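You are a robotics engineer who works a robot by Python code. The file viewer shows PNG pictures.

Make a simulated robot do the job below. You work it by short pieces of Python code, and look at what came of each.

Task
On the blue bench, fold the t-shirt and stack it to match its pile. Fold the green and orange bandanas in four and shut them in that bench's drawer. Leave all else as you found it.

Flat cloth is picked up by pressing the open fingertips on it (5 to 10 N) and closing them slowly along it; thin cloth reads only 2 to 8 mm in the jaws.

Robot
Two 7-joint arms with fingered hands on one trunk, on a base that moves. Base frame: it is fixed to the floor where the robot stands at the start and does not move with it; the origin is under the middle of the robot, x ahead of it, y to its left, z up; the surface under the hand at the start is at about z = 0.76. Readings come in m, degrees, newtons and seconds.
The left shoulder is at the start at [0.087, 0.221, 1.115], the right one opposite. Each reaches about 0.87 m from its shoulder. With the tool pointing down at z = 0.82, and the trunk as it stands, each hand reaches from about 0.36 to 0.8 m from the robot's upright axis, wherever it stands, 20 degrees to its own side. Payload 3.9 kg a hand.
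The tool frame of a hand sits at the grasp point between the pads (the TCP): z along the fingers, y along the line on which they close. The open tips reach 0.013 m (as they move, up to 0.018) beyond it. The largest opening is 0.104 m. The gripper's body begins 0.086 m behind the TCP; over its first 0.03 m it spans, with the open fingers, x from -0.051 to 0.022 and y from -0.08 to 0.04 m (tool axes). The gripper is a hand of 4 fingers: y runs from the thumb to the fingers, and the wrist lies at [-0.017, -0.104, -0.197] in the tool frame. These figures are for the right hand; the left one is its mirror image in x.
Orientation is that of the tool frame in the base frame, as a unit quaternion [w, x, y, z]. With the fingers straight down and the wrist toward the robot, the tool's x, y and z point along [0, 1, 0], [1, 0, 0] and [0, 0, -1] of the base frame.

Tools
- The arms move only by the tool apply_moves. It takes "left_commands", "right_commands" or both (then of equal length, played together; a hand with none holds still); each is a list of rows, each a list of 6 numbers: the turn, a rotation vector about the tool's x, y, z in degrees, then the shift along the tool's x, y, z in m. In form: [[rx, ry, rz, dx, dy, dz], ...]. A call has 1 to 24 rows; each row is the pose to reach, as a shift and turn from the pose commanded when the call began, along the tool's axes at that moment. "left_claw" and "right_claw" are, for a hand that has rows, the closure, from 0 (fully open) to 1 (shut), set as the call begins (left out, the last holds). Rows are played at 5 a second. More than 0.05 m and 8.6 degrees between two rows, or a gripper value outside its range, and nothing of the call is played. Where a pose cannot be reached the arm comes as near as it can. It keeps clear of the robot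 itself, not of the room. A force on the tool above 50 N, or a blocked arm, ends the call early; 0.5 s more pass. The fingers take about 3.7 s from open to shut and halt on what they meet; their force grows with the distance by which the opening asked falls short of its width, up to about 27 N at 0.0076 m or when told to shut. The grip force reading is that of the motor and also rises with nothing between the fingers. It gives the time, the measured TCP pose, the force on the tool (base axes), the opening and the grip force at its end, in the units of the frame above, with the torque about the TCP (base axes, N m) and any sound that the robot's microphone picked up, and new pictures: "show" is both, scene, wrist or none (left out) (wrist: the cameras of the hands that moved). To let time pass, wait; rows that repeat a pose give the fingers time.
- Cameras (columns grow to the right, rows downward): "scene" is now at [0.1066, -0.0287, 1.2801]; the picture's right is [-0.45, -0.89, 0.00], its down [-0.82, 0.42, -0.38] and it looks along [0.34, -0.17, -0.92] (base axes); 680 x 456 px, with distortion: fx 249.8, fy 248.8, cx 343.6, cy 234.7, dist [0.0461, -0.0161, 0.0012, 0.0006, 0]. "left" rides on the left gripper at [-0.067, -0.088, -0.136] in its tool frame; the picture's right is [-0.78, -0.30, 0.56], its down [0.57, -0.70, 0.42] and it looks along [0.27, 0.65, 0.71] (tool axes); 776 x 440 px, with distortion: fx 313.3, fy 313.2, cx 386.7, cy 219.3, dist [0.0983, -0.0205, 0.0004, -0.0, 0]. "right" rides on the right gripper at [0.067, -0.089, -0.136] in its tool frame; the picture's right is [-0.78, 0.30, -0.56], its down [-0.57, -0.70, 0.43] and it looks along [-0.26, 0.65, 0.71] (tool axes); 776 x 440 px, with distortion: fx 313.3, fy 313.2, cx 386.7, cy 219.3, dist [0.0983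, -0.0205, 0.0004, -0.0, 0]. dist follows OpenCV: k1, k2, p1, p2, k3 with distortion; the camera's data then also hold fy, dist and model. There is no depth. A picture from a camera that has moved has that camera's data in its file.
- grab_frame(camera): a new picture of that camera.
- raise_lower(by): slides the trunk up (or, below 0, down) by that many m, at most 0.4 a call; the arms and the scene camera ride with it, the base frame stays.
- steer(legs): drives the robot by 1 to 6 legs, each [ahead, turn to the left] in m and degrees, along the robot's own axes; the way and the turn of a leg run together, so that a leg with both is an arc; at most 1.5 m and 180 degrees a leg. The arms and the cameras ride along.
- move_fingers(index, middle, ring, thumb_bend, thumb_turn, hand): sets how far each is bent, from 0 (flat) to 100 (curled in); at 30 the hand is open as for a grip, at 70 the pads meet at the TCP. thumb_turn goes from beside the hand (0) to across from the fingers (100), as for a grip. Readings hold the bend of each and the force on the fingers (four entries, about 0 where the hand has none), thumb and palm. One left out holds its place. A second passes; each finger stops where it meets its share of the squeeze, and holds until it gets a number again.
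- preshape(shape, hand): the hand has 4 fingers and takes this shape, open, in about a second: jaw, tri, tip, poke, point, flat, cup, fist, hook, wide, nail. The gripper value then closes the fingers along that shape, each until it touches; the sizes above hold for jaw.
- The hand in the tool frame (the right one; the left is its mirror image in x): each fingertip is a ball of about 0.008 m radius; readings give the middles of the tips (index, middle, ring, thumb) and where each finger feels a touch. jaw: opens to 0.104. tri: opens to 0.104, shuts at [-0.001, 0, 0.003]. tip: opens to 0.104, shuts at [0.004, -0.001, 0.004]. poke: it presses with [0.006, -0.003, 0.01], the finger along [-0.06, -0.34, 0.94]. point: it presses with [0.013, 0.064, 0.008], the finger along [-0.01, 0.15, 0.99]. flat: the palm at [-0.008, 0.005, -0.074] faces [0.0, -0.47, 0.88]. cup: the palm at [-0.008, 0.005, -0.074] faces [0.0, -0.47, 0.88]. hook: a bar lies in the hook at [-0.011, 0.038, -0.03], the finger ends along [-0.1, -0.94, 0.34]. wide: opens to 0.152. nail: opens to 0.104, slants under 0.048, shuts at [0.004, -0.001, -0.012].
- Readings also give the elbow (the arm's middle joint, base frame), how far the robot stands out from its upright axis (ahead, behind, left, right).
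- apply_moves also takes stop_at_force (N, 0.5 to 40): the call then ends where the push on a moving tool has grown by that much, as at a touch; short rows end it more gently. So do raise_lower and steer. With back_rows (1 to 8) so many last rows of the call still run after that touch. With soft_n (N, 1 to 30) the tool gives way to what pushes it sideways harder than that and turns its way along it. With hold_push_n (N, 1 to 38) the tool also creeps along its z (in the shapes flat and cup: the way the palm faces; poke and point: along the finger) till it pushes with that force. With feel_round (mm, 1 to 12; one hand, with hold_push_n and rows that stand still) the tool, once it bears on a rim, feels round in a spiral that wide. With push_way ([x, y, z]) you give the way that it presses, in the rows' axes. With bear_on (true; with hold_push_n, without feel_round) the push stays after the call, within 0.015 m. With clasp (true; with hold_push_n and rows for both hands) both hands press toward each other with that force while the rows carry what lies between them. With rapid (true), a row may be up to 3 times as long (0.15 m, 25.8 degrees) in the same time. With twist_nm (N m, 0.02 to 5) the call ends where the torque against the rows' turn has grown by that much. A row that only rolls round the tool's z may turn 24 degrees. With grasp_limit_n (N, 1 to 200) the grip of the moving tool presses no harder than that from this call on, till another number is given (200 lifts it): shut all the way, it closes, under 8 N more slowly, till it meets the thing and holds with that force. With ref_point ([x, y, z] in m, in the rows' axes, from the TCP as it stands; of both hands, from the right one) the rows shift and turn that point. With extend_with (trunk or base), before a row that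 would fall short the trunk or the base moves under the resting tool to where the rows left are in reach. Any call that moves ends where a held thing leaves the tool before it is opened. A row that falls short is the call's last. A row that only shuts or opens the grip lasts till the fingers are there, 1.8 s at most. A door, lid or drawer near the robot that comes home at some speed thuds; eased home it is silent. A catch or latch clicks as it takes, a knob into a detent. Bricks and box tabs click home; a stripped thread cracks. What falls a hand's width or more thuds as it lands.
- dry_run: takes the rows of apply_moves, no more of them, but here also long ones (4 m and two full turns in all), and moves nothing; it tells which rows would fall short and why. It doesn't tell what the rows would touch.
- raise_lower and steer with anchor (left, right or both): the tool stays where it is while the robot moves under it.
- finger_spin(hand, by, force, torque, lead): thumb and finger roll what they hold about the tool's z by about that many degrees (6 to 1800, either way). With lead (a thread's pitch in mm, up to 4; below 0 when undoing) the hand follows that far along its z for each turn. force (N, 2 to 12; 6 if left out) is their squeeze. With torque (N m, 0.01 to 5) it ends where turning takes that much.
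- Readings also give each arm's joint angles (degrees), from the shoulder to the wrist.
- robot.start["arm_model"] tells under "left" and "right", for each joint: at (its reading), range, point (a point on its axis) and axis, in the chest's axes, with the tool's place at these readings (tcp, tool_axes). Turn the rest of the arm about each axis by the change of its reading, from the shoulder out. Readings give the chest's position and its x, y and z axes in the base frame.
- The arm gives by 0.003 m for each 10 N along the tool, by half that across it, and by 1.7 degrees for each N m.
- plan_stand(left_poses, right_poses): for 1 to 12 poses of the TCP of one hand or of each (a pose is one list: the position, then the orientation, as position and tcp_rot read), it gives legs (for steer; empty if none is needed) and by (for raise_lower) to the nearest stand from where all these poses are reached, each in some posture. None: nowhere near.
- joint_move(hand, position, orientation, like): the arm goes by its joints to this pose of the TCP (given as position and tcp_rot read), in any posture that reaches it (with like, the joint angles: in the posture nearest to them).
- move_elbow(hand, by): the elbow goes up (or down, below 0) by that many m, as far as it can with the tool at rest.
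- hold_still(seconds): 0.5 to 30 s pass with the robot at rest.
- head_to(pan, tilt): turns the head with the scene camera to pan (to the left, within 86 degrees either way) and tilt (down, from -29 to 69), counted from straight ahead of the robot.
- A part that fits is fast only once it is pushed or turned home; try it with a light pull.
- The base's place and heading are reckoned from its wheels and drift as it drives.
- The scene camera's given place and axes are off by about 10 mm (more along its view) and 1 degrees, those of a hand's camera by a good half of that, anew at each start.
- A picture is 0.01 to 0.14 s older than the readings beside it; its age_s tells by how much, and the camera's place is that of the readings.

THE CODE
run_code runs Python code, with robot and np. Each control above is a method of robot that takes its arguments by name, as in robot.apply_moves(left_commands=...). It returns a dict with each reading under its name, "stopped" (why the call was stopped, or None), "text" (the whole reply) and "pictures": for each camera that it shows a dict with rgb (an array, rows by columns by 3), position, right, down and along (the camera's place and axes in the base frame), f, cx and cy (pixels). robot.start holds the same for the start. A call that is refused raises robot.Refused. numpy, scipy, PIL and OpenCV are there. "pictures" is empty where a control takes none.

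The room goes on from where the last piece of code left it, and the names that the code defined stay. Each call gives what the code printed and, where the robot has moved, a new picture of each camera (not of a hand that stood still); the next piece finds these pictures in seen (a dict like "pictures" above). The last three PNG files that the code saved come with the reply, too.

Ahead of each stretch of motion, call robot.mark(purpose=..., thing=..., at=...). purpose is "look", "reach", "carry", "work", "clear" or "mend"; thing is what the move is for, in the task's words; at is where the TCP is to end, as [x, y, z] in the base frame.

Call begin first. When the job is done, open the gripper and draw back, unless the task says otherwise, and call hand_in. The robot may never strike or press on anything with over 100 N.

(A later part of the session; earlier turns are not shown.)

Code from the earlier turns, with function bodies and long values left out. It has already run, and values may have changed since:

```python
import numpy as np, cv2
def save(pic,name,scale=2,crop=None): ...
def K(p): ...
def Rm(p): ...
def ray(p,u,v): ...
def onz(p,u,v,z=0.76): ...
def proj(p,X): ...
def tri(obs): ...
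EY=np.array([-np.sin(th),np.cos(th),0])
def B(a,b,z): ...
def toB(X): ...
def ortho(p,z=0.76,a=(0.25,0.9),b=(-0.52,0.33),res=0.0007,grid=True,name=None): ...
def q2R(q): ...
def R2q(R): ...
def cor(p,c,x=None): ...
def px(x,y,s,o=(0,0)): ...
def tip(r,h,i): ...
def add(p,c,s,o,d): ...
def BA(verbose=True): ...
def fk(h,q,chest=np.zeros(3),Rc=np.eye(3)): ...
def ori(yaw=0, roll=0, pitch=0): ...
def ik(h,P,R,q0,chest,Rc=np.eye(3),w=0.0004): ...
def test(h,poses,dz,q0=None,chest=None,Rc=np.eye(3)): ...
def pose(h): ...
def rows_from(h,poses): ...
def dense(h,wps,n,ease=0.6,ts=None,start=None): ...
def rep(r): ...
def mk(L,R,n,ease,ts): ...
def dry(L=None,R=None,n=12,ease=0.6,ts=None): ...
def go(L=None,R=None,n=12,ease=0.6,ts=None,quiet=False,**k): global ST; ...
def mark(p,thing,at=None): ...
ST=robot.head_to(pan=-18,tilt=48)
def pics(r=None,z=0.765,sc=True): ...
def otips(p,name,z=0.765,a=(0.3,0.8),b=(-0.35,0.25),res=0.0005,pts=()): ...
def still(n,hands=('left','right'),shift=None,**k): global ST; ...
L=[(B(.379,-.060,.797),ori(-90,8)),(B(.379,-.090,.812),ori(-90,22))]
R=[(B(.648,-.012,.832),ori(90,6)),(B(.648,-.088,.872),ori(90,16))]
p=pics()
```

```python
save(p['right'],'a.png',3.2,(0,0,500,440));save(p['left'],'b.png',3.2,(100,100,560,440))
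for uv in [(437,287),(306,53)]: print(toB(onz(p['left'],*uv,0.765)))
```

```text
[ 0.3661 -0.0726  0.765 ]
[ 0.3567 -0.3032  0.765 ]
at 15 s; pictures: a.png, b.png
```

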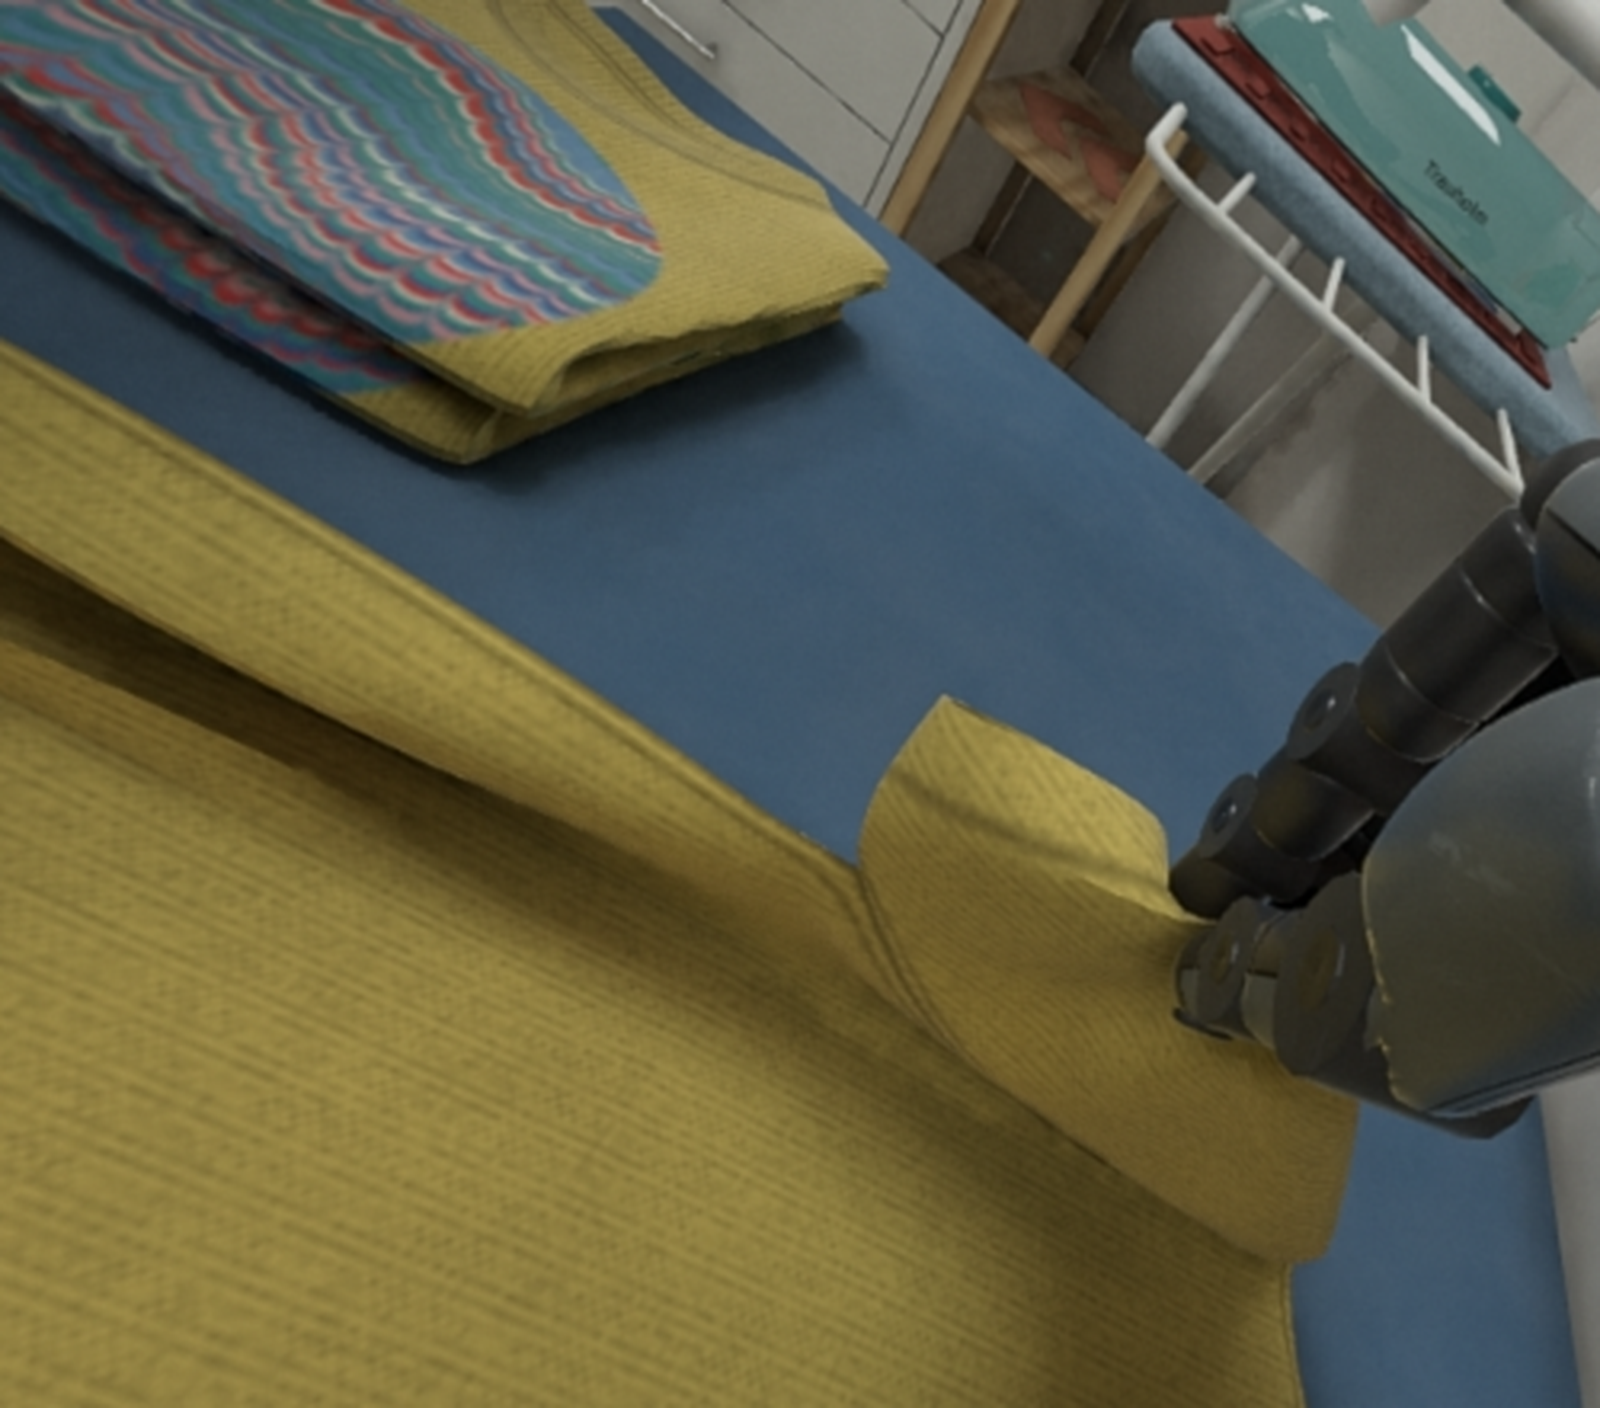

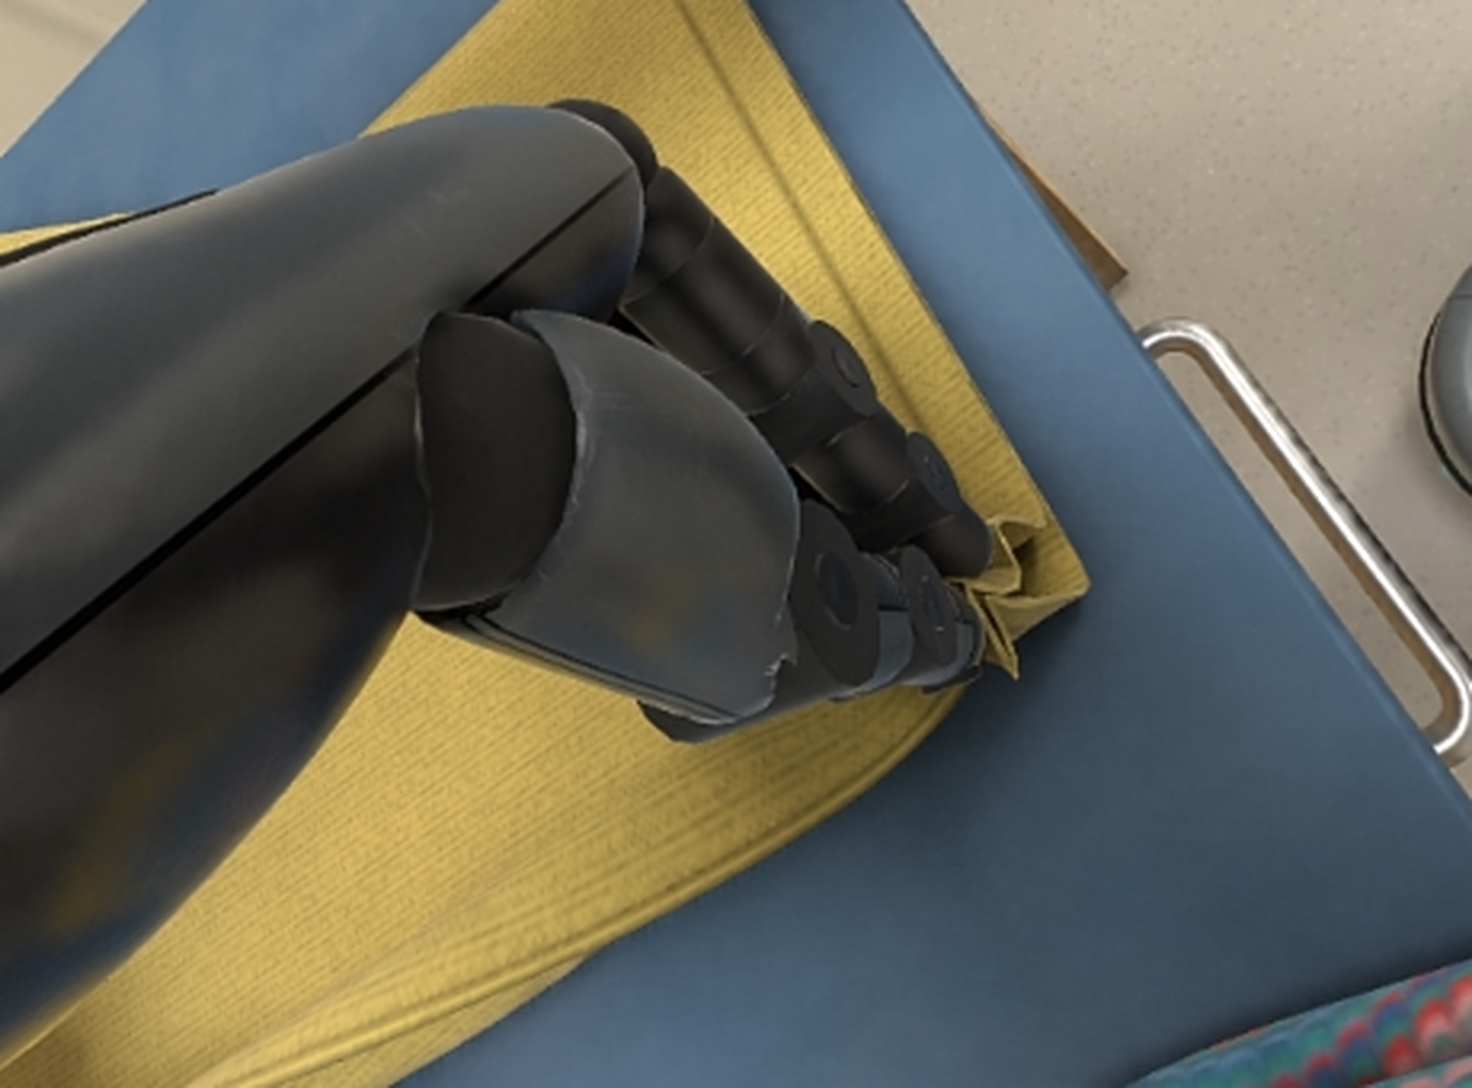

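```python
L=[(B(.373,-.106,.805),ori(-90,35)),(B(.373,-.119,.788),ori(-90,45))]
R=[(B(.657,-.160,.852),ori(90,24)),(B(.656,-.200,.790),ori(90,28))]
mark('work','t-shirt',R[-1][0])
go(L,R,10,ts=[.5,1],ease=.5,show='both')
p=pics();save(p['scene'],'c.png',4,(200,150,520,380))
```

```text
stopped: None t 17.8
  left P [ 0.3738 -0.119   0.7873] z [ 0.    0.71 -0.71] y [-0.   -0.71 -0.71] F [-1.1 -0.1  0.8] gap 0.0 grip 27.3 ff [0.0, 0.0, 0.1, 0.0, 0.0, 0.1] 
      q [88.0, -6.0, -86.2, 82.0, 83.6, -85.6, 3.5] elb [0.32 0.15 1.08]
  right P [ 0.6567 -0.2007  0.7903] z [-0.    0.47 -0.88] y [-0.    0.88  0.47] F [-0.5  0.7  0. ] gap 0.0 grip 27.3 ff [0.1, 0.0, 0.0, 0.1, 0.0, 0.0] 
      q [34.7, 31.4, 18.0, 58.0, 83.7, -102.5, -83.2] elb [ 0.33 -0.3   0.93]
  extra {"left joints allow a turn about the tool's z of": [20.0, -40.0], "right joints allow a turn about the tool's z of": [90.0, -30.0]}
  base [0.0027, -0.0, 0.1] chest [0.0001, -0.0006, 1.1068]
at 18 s; pictures: scene, right, left, c.png
```

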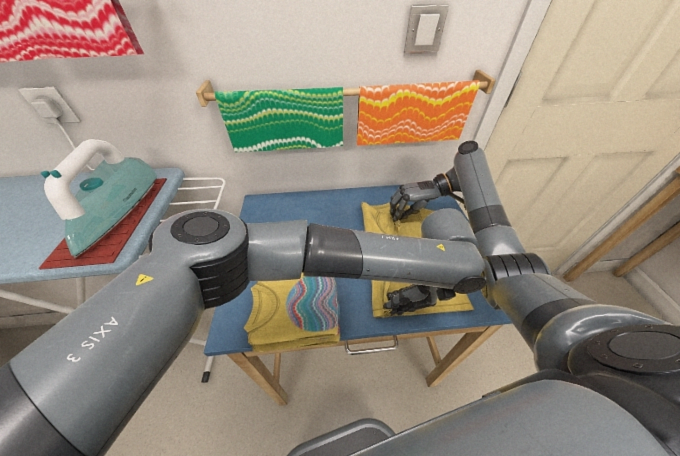

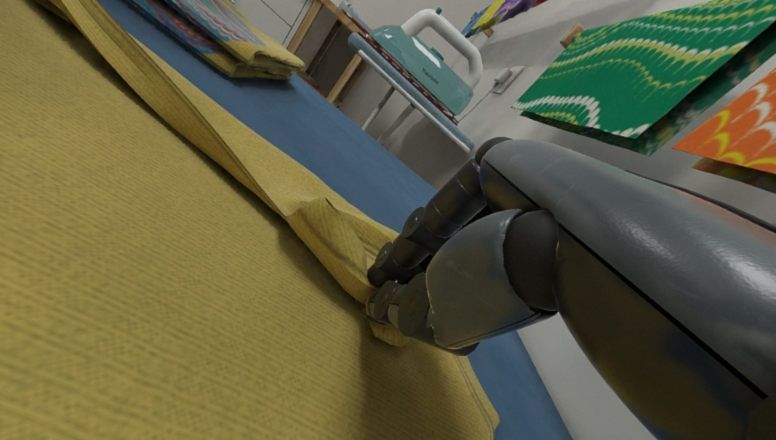

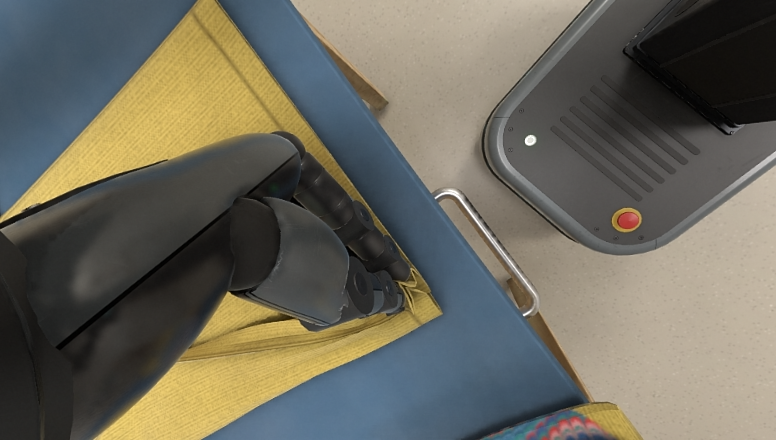

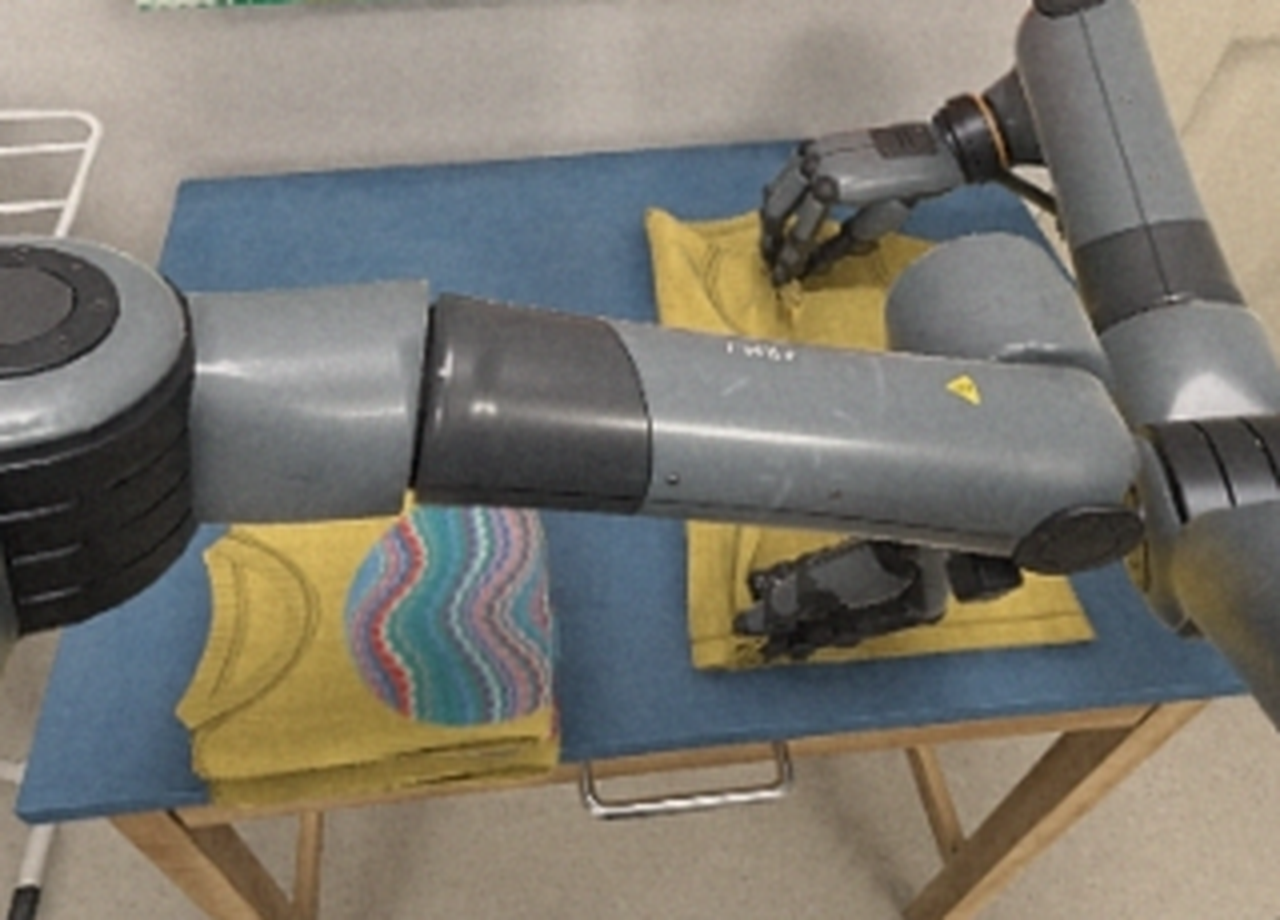

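```python
otips(p['scene'],'a.png',z=.768,a=(.3,.82),b=(-.42,.1),res=.0005)
otips(p['left'],'b.png',z=.768,a=(.3,.65),b=(-.35,.05),res=.0004)
save(p['right'],'c.png',2.4)
```

```text
at 18 s; pictures: a.png, b.png, c.png
```

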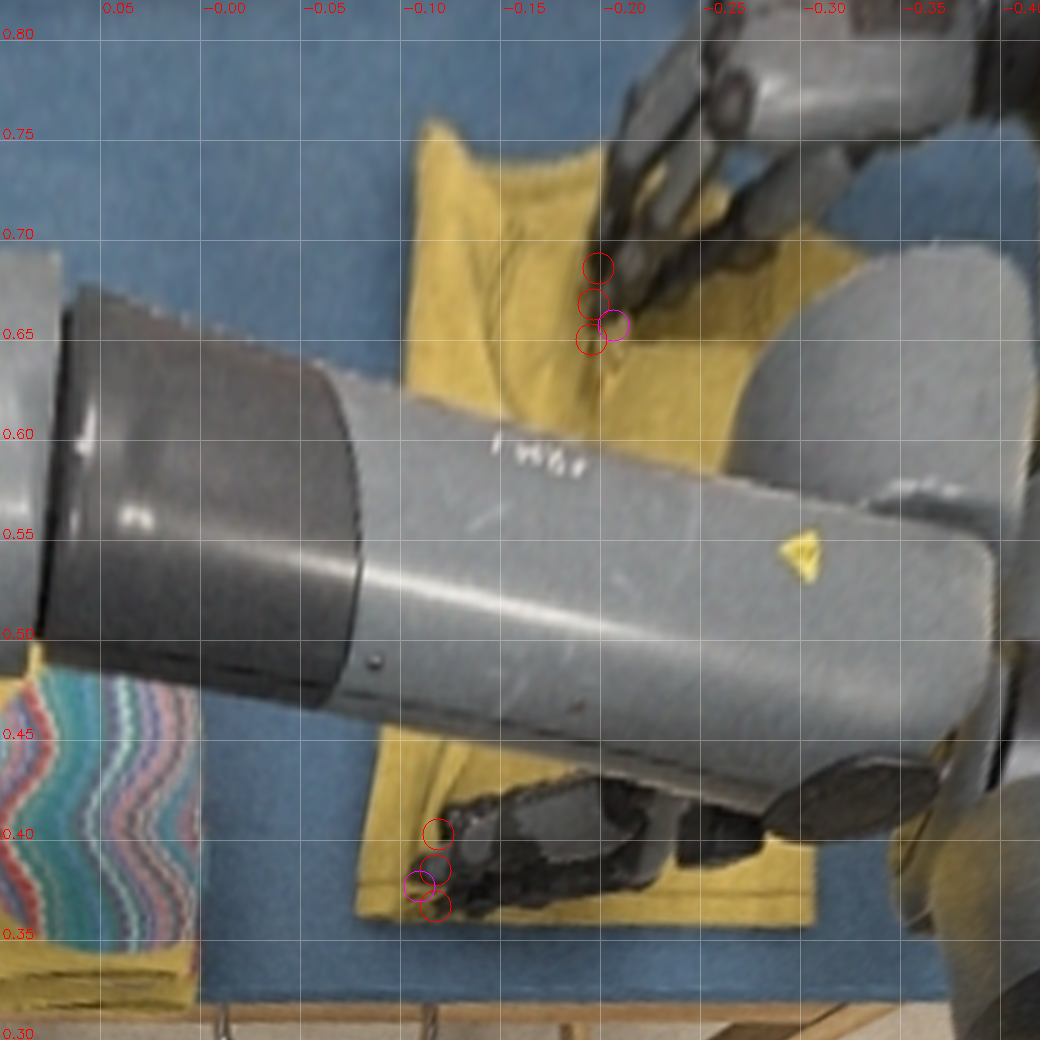

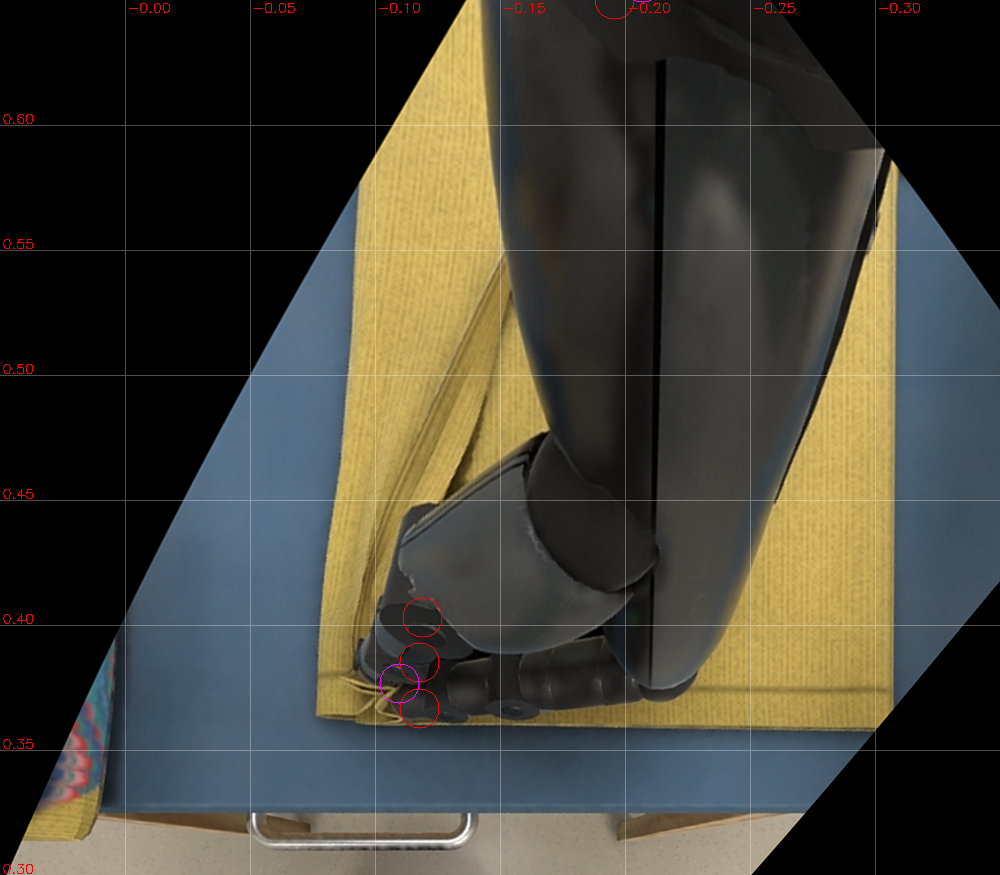

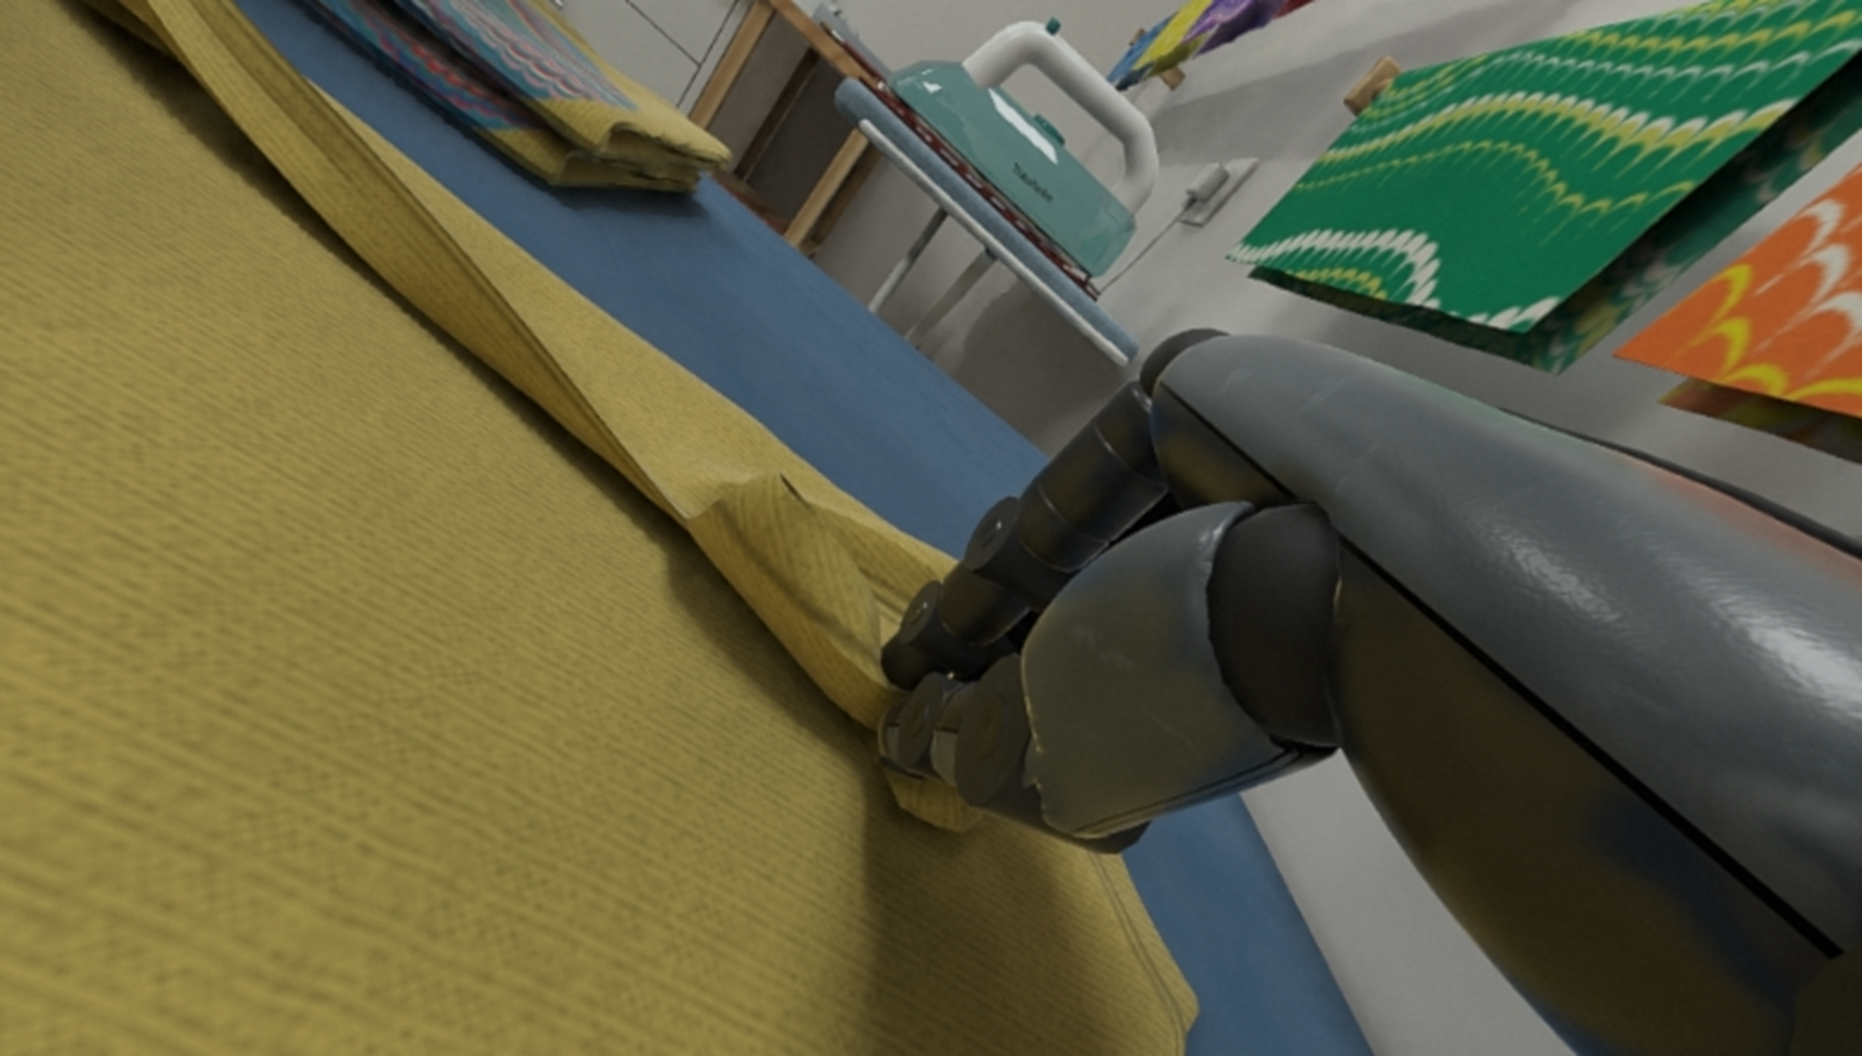

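```python
L=[(B(.376,-.108,.798),ori(-90,36)),(B(.377,-.096,.803),ori(-90,28))]
R=[(B(.648,-.135,.846),ori(90,22)),(B(.644,-.055,.846),ori(90,12))]
mark('mend','t-shirt',R[-1][0])
go(L,R,9,ts=[.5,1],ease=.5,show='both')
p=pics()
otips(p['scene'],'a.png',z=.768,a=(.3,.82),b=(-.42,.1),res=.0005)
otips(p['left'],'b.png',z=.768,a=(.3,.65),b=(-.35,.05),res=.0004)
```

```text
stopped: None t 20.0
  left P [ 0.3768 -0.0961  0.8034] z [-0.    0.47 -0.88] y [ 0.   -0.88 -0.47] F [-1.2  0.4  0.6] gap 0.0 grip 26.7 ff [0.0, 0.0, 0.0, 0.1, 0.1, 0.1] 
      q [85.8, 12.3, -84.9, 102.1, 81.4, -71.1, 5.5] elb [0.33 0.24 1.09]
  right P [ 0.6436 -0.0537  0.8453] z [ 0.01  0.21 -0.98] y [-0.    0.98  0.21] F [0.2 0.2 0. ] gap 0.0 grip 26.6 ff [0.1, 0.0, 0.0, 0.1, 0.1, 0.1] 
      q [34.7, 22.6, 2.3, 85.6, 69.7, -96.5, -55.9] elb [ 0.33 -0.25  0.91]
  extra {"left joints allow a turn about the tool's z of": [40.0, -60.0], "right joints allow a turn about the tool's z of": [50.0, -130.0]}
  base [0.0027, -0.0, 0.1] chest [0.0002, -0.0003, 1.1054]
at 20 s; pictures: scene, right, left, a.png, b.png
```

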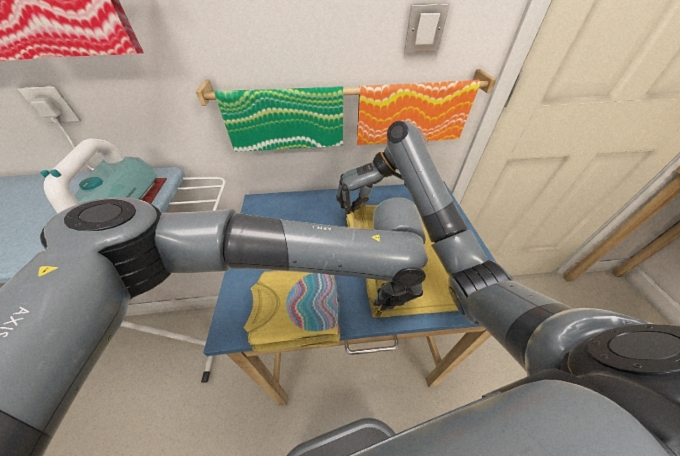

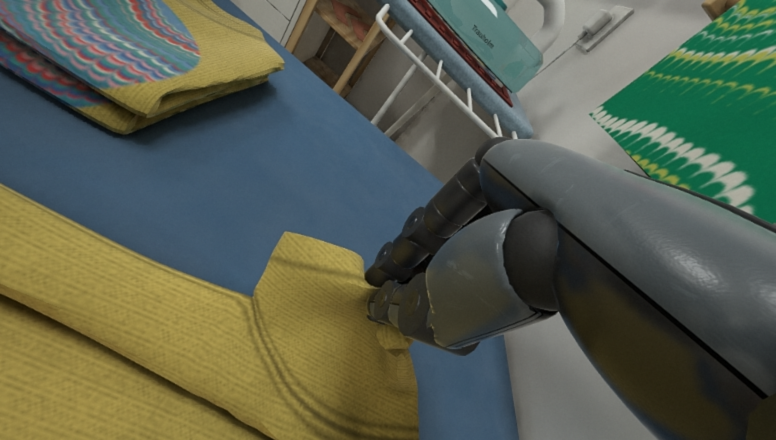

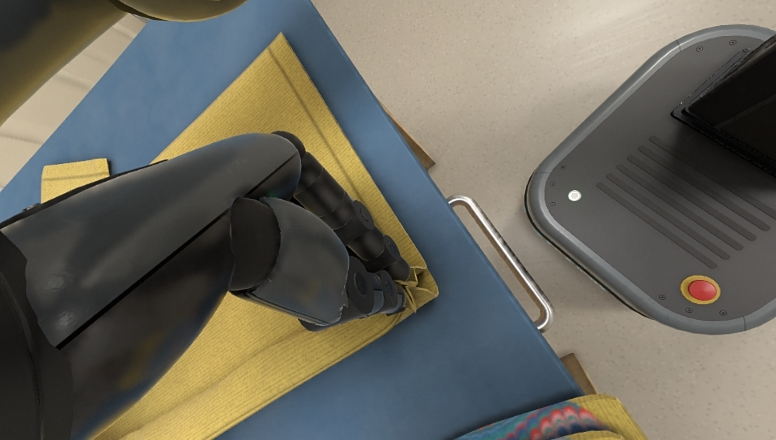

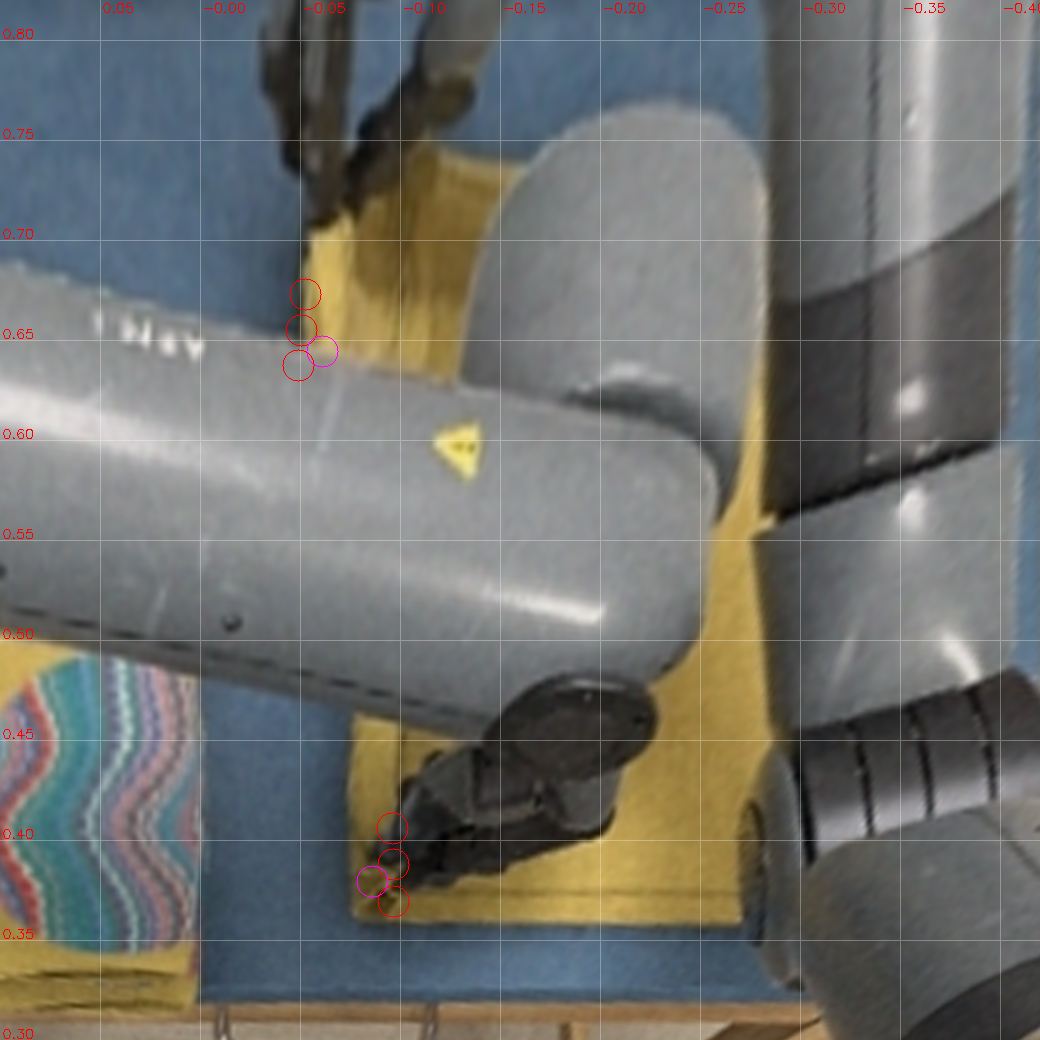

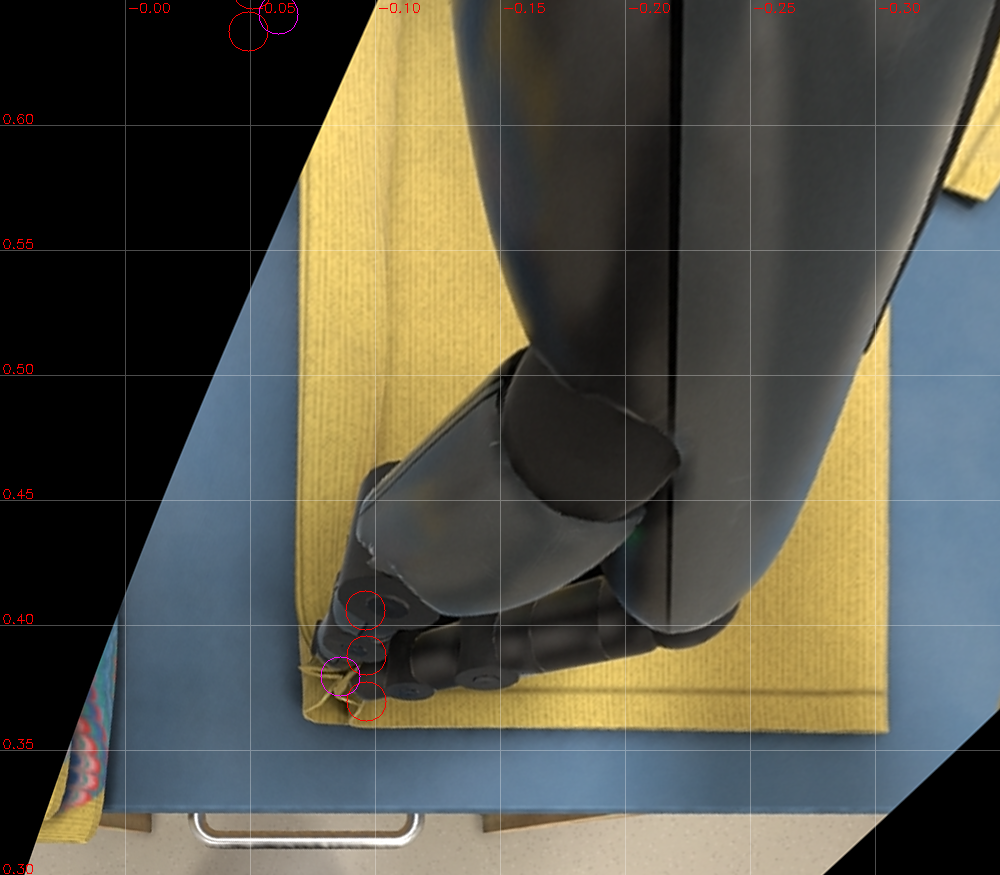

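```python
L=[(B(.374,-.104,.803),ori(-90,33)),(B(.374,-.116,.795),ori(-90,40)),(B(.375,-.122,.788),ori(-90,45))]
R=[(B(.662,-.098,.838),ori(90,18)),(B(.661,-.140,.812),ori(90,24)),(B(.645,-.178,.789),ori(90,28))]
mark('work','t-shirt',R[-1][0])
go(L,R,11,ts=[.35,.68,1],ease=.5,show='both')
p=pics()
otips(p['scene'],'a.png',z=.768,a=(.3,.82),b=(-.42,.1),res=.0005)
otips(p['left'],'b.png',z=.768,a=(.3,.65),b=(-.35,.05),res=.0004)
```

```text
stopped: None t 22.8
  left P [ 0.3749 -0.1221  0.788 ] z [ 0.    0.7  -0.71] y [-0.   -0.71 -0.7 ] F [-1.9  0.4  0.9] gap 0.0 grip 27.2 ff [0.1, 0.0, 0.0, 0.0, 0.1, 0.1] 
      q [91.2, -6.1, -87.6, 81.5, 86.8, -83.1, 3.4] elb [0.32 0.15 1.09]
  right P [ 0.6452 -0.1789  0.7899] z [-0.    0.46 -0.89] y [0.   0.89 0.46] F [0.6 0.6 0.1] gap 0.0 grip 26.5 ff [0.0, 0.0, 0.0, 0.0, 0.1, 0.0] 
      q [30.6, 29.3, 16.8, 66.4, 84.5, -100.8, -78.5] elb [ 0.32 -0.3   0.91]
  extra {"left joints allow a turn about the tool's z of": [20.0, -40.0], "right joints allow a turn about the tool's z of": [80.0, -20.0]}
  base [0.0027, -0.0, 0.1] chest [0.0003, -0.0003, 1.1054]
at 23 s; pictures: scene, right, left, a.png, b.png
```

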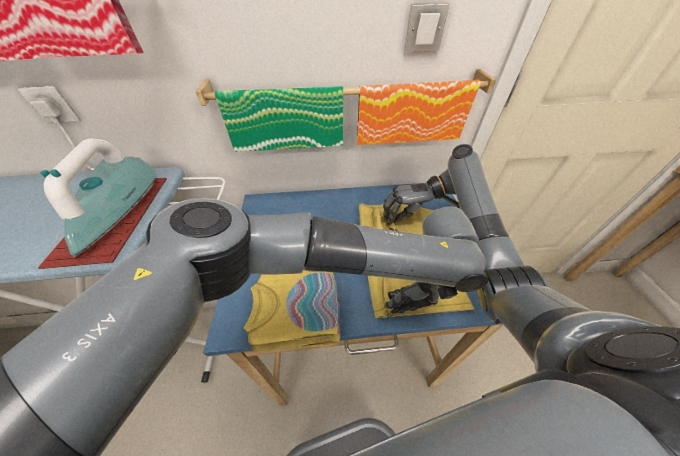

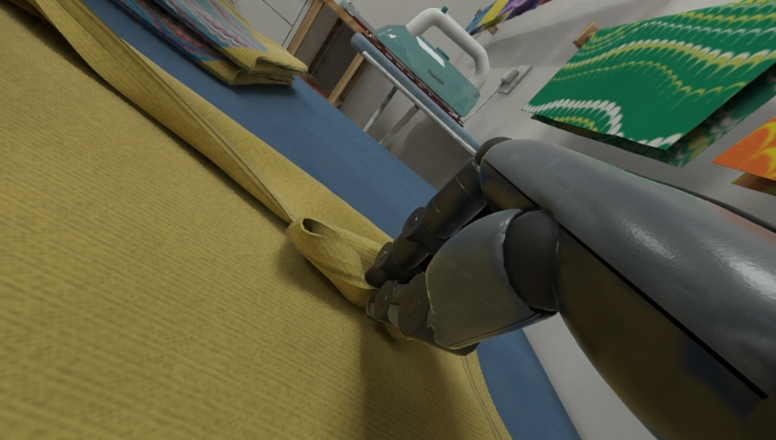

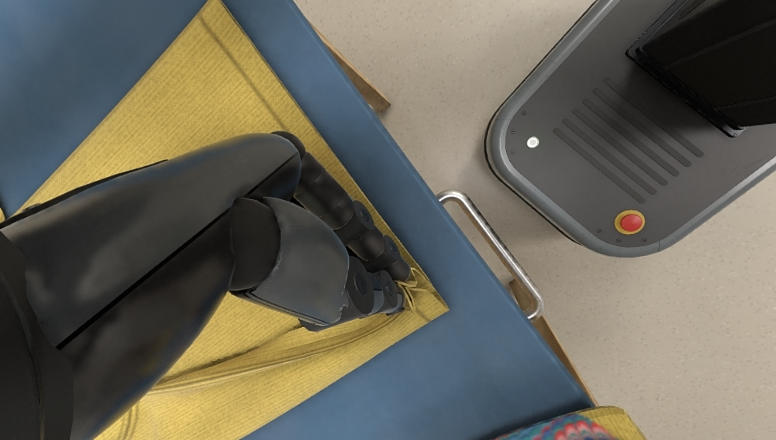

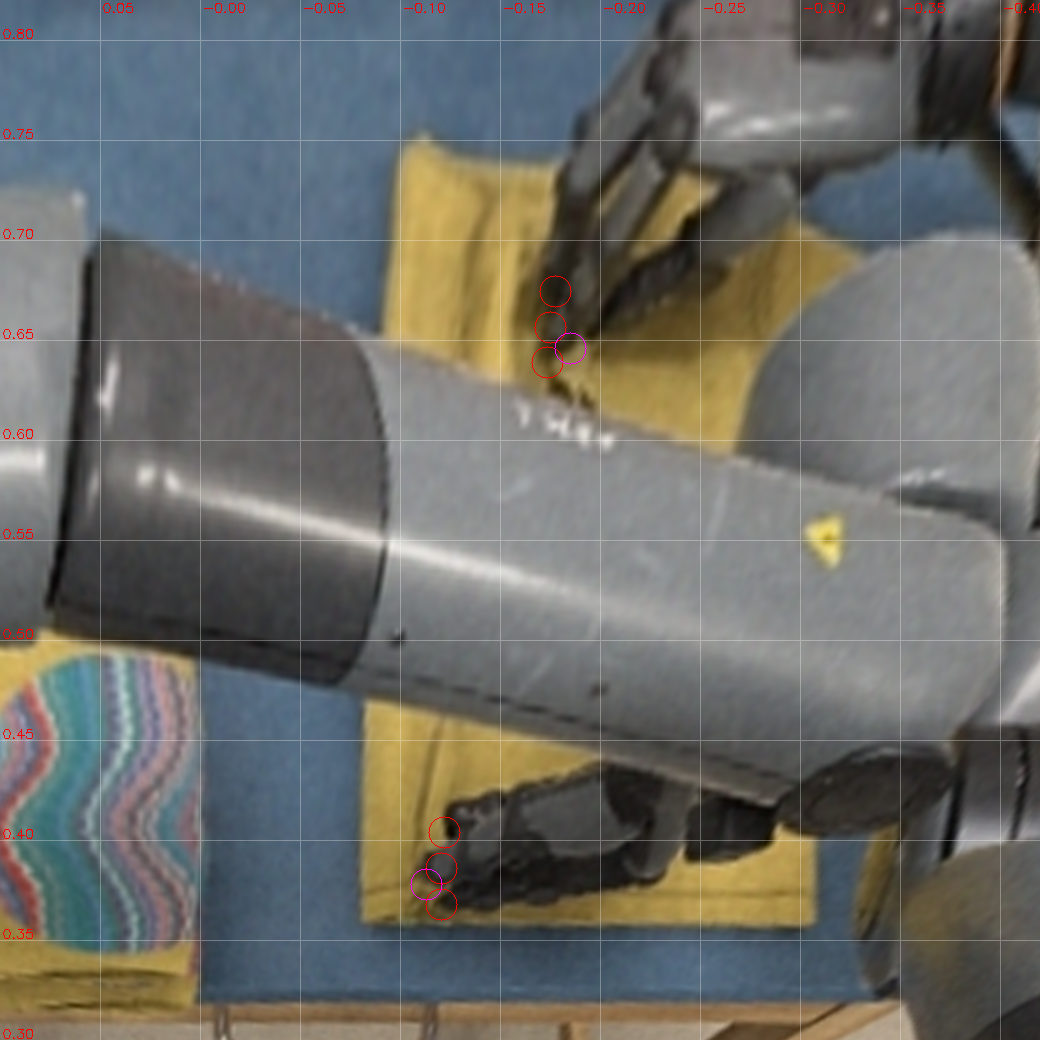

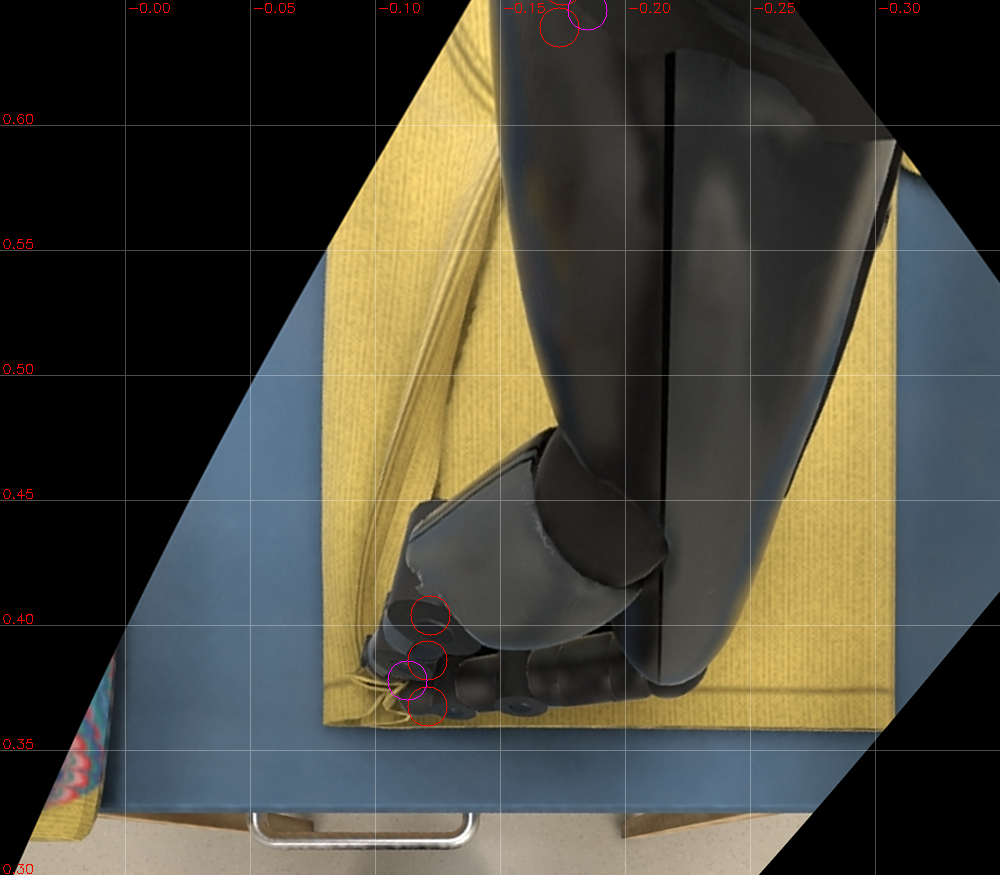

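```python
L=[(B(.375,-.128,.797),ori(-90,43)),(B(.376,-.165,.802),ori(-90,33)),(B(.376,-.215,.82),ori(-90,16))]
R=[(B(.645,-.184,.797),ori(90,27)),(B(.646,-.225,.805),ori(90,20)),(B(.647,-.28,.825),ori(90,10))]
mark('clear','t-shirt',R[-1][0])
go(L,R,13,ts=[.38,.7,1],ease=0,left_claw=0.74,right_claw=0.70,show='both')
p=pics()
otips(p['scene'],'a.png',z=.768,a=(.3,.82),b=(-.42,.1),res=.0005)
otips(p['left'],'b.png',z=.768,a=(.3,.65),b=(-.35,.05),res=.0004)
```

```text
stopped: None t 26.1
  left P [ 0.3756 -0.2149  0.8203] z [ 0.    0.28 -0.96] y [ 0.01 -0.96 -0.28] F [-0.9  0.5  0.3] gap 0.0255 grip 0.0 ff [0.0, 0.0, 0.1, 0.0, 0.1, 0.1] 
      q [94.7, -0.4, -85.8, 88.3, 87.2, -55.6, 6.1] elb [0.33 0.17 1.12]
  right P [ 0.6465 -0.2801  0.8249] z [-0.    0.18 -0.98] y [0.   0.98 0.18] F [0.3 0.5 0.3] gap 0.0325 grip 0.0 ff [0.0, 0.0, 0.0, 0.0, 0.0, 0.0] 
      q [31.7, 44.8, 8.0, 67.7, 85.3, -103.1, -76.4] elb [ 0.32 -0.36  0.96]
  extra {"left joints allow a turn about the tool's z of": [30.0, -50.0], "right joints allow a turn about the tool's z of": [100.0, -100.0]}
  base [0.0027, -0.0, 0.1] chest [0.0003, -0.0002, 1.1061]
at 26 s; pictures: scene, right, left, a.png, b.png
```

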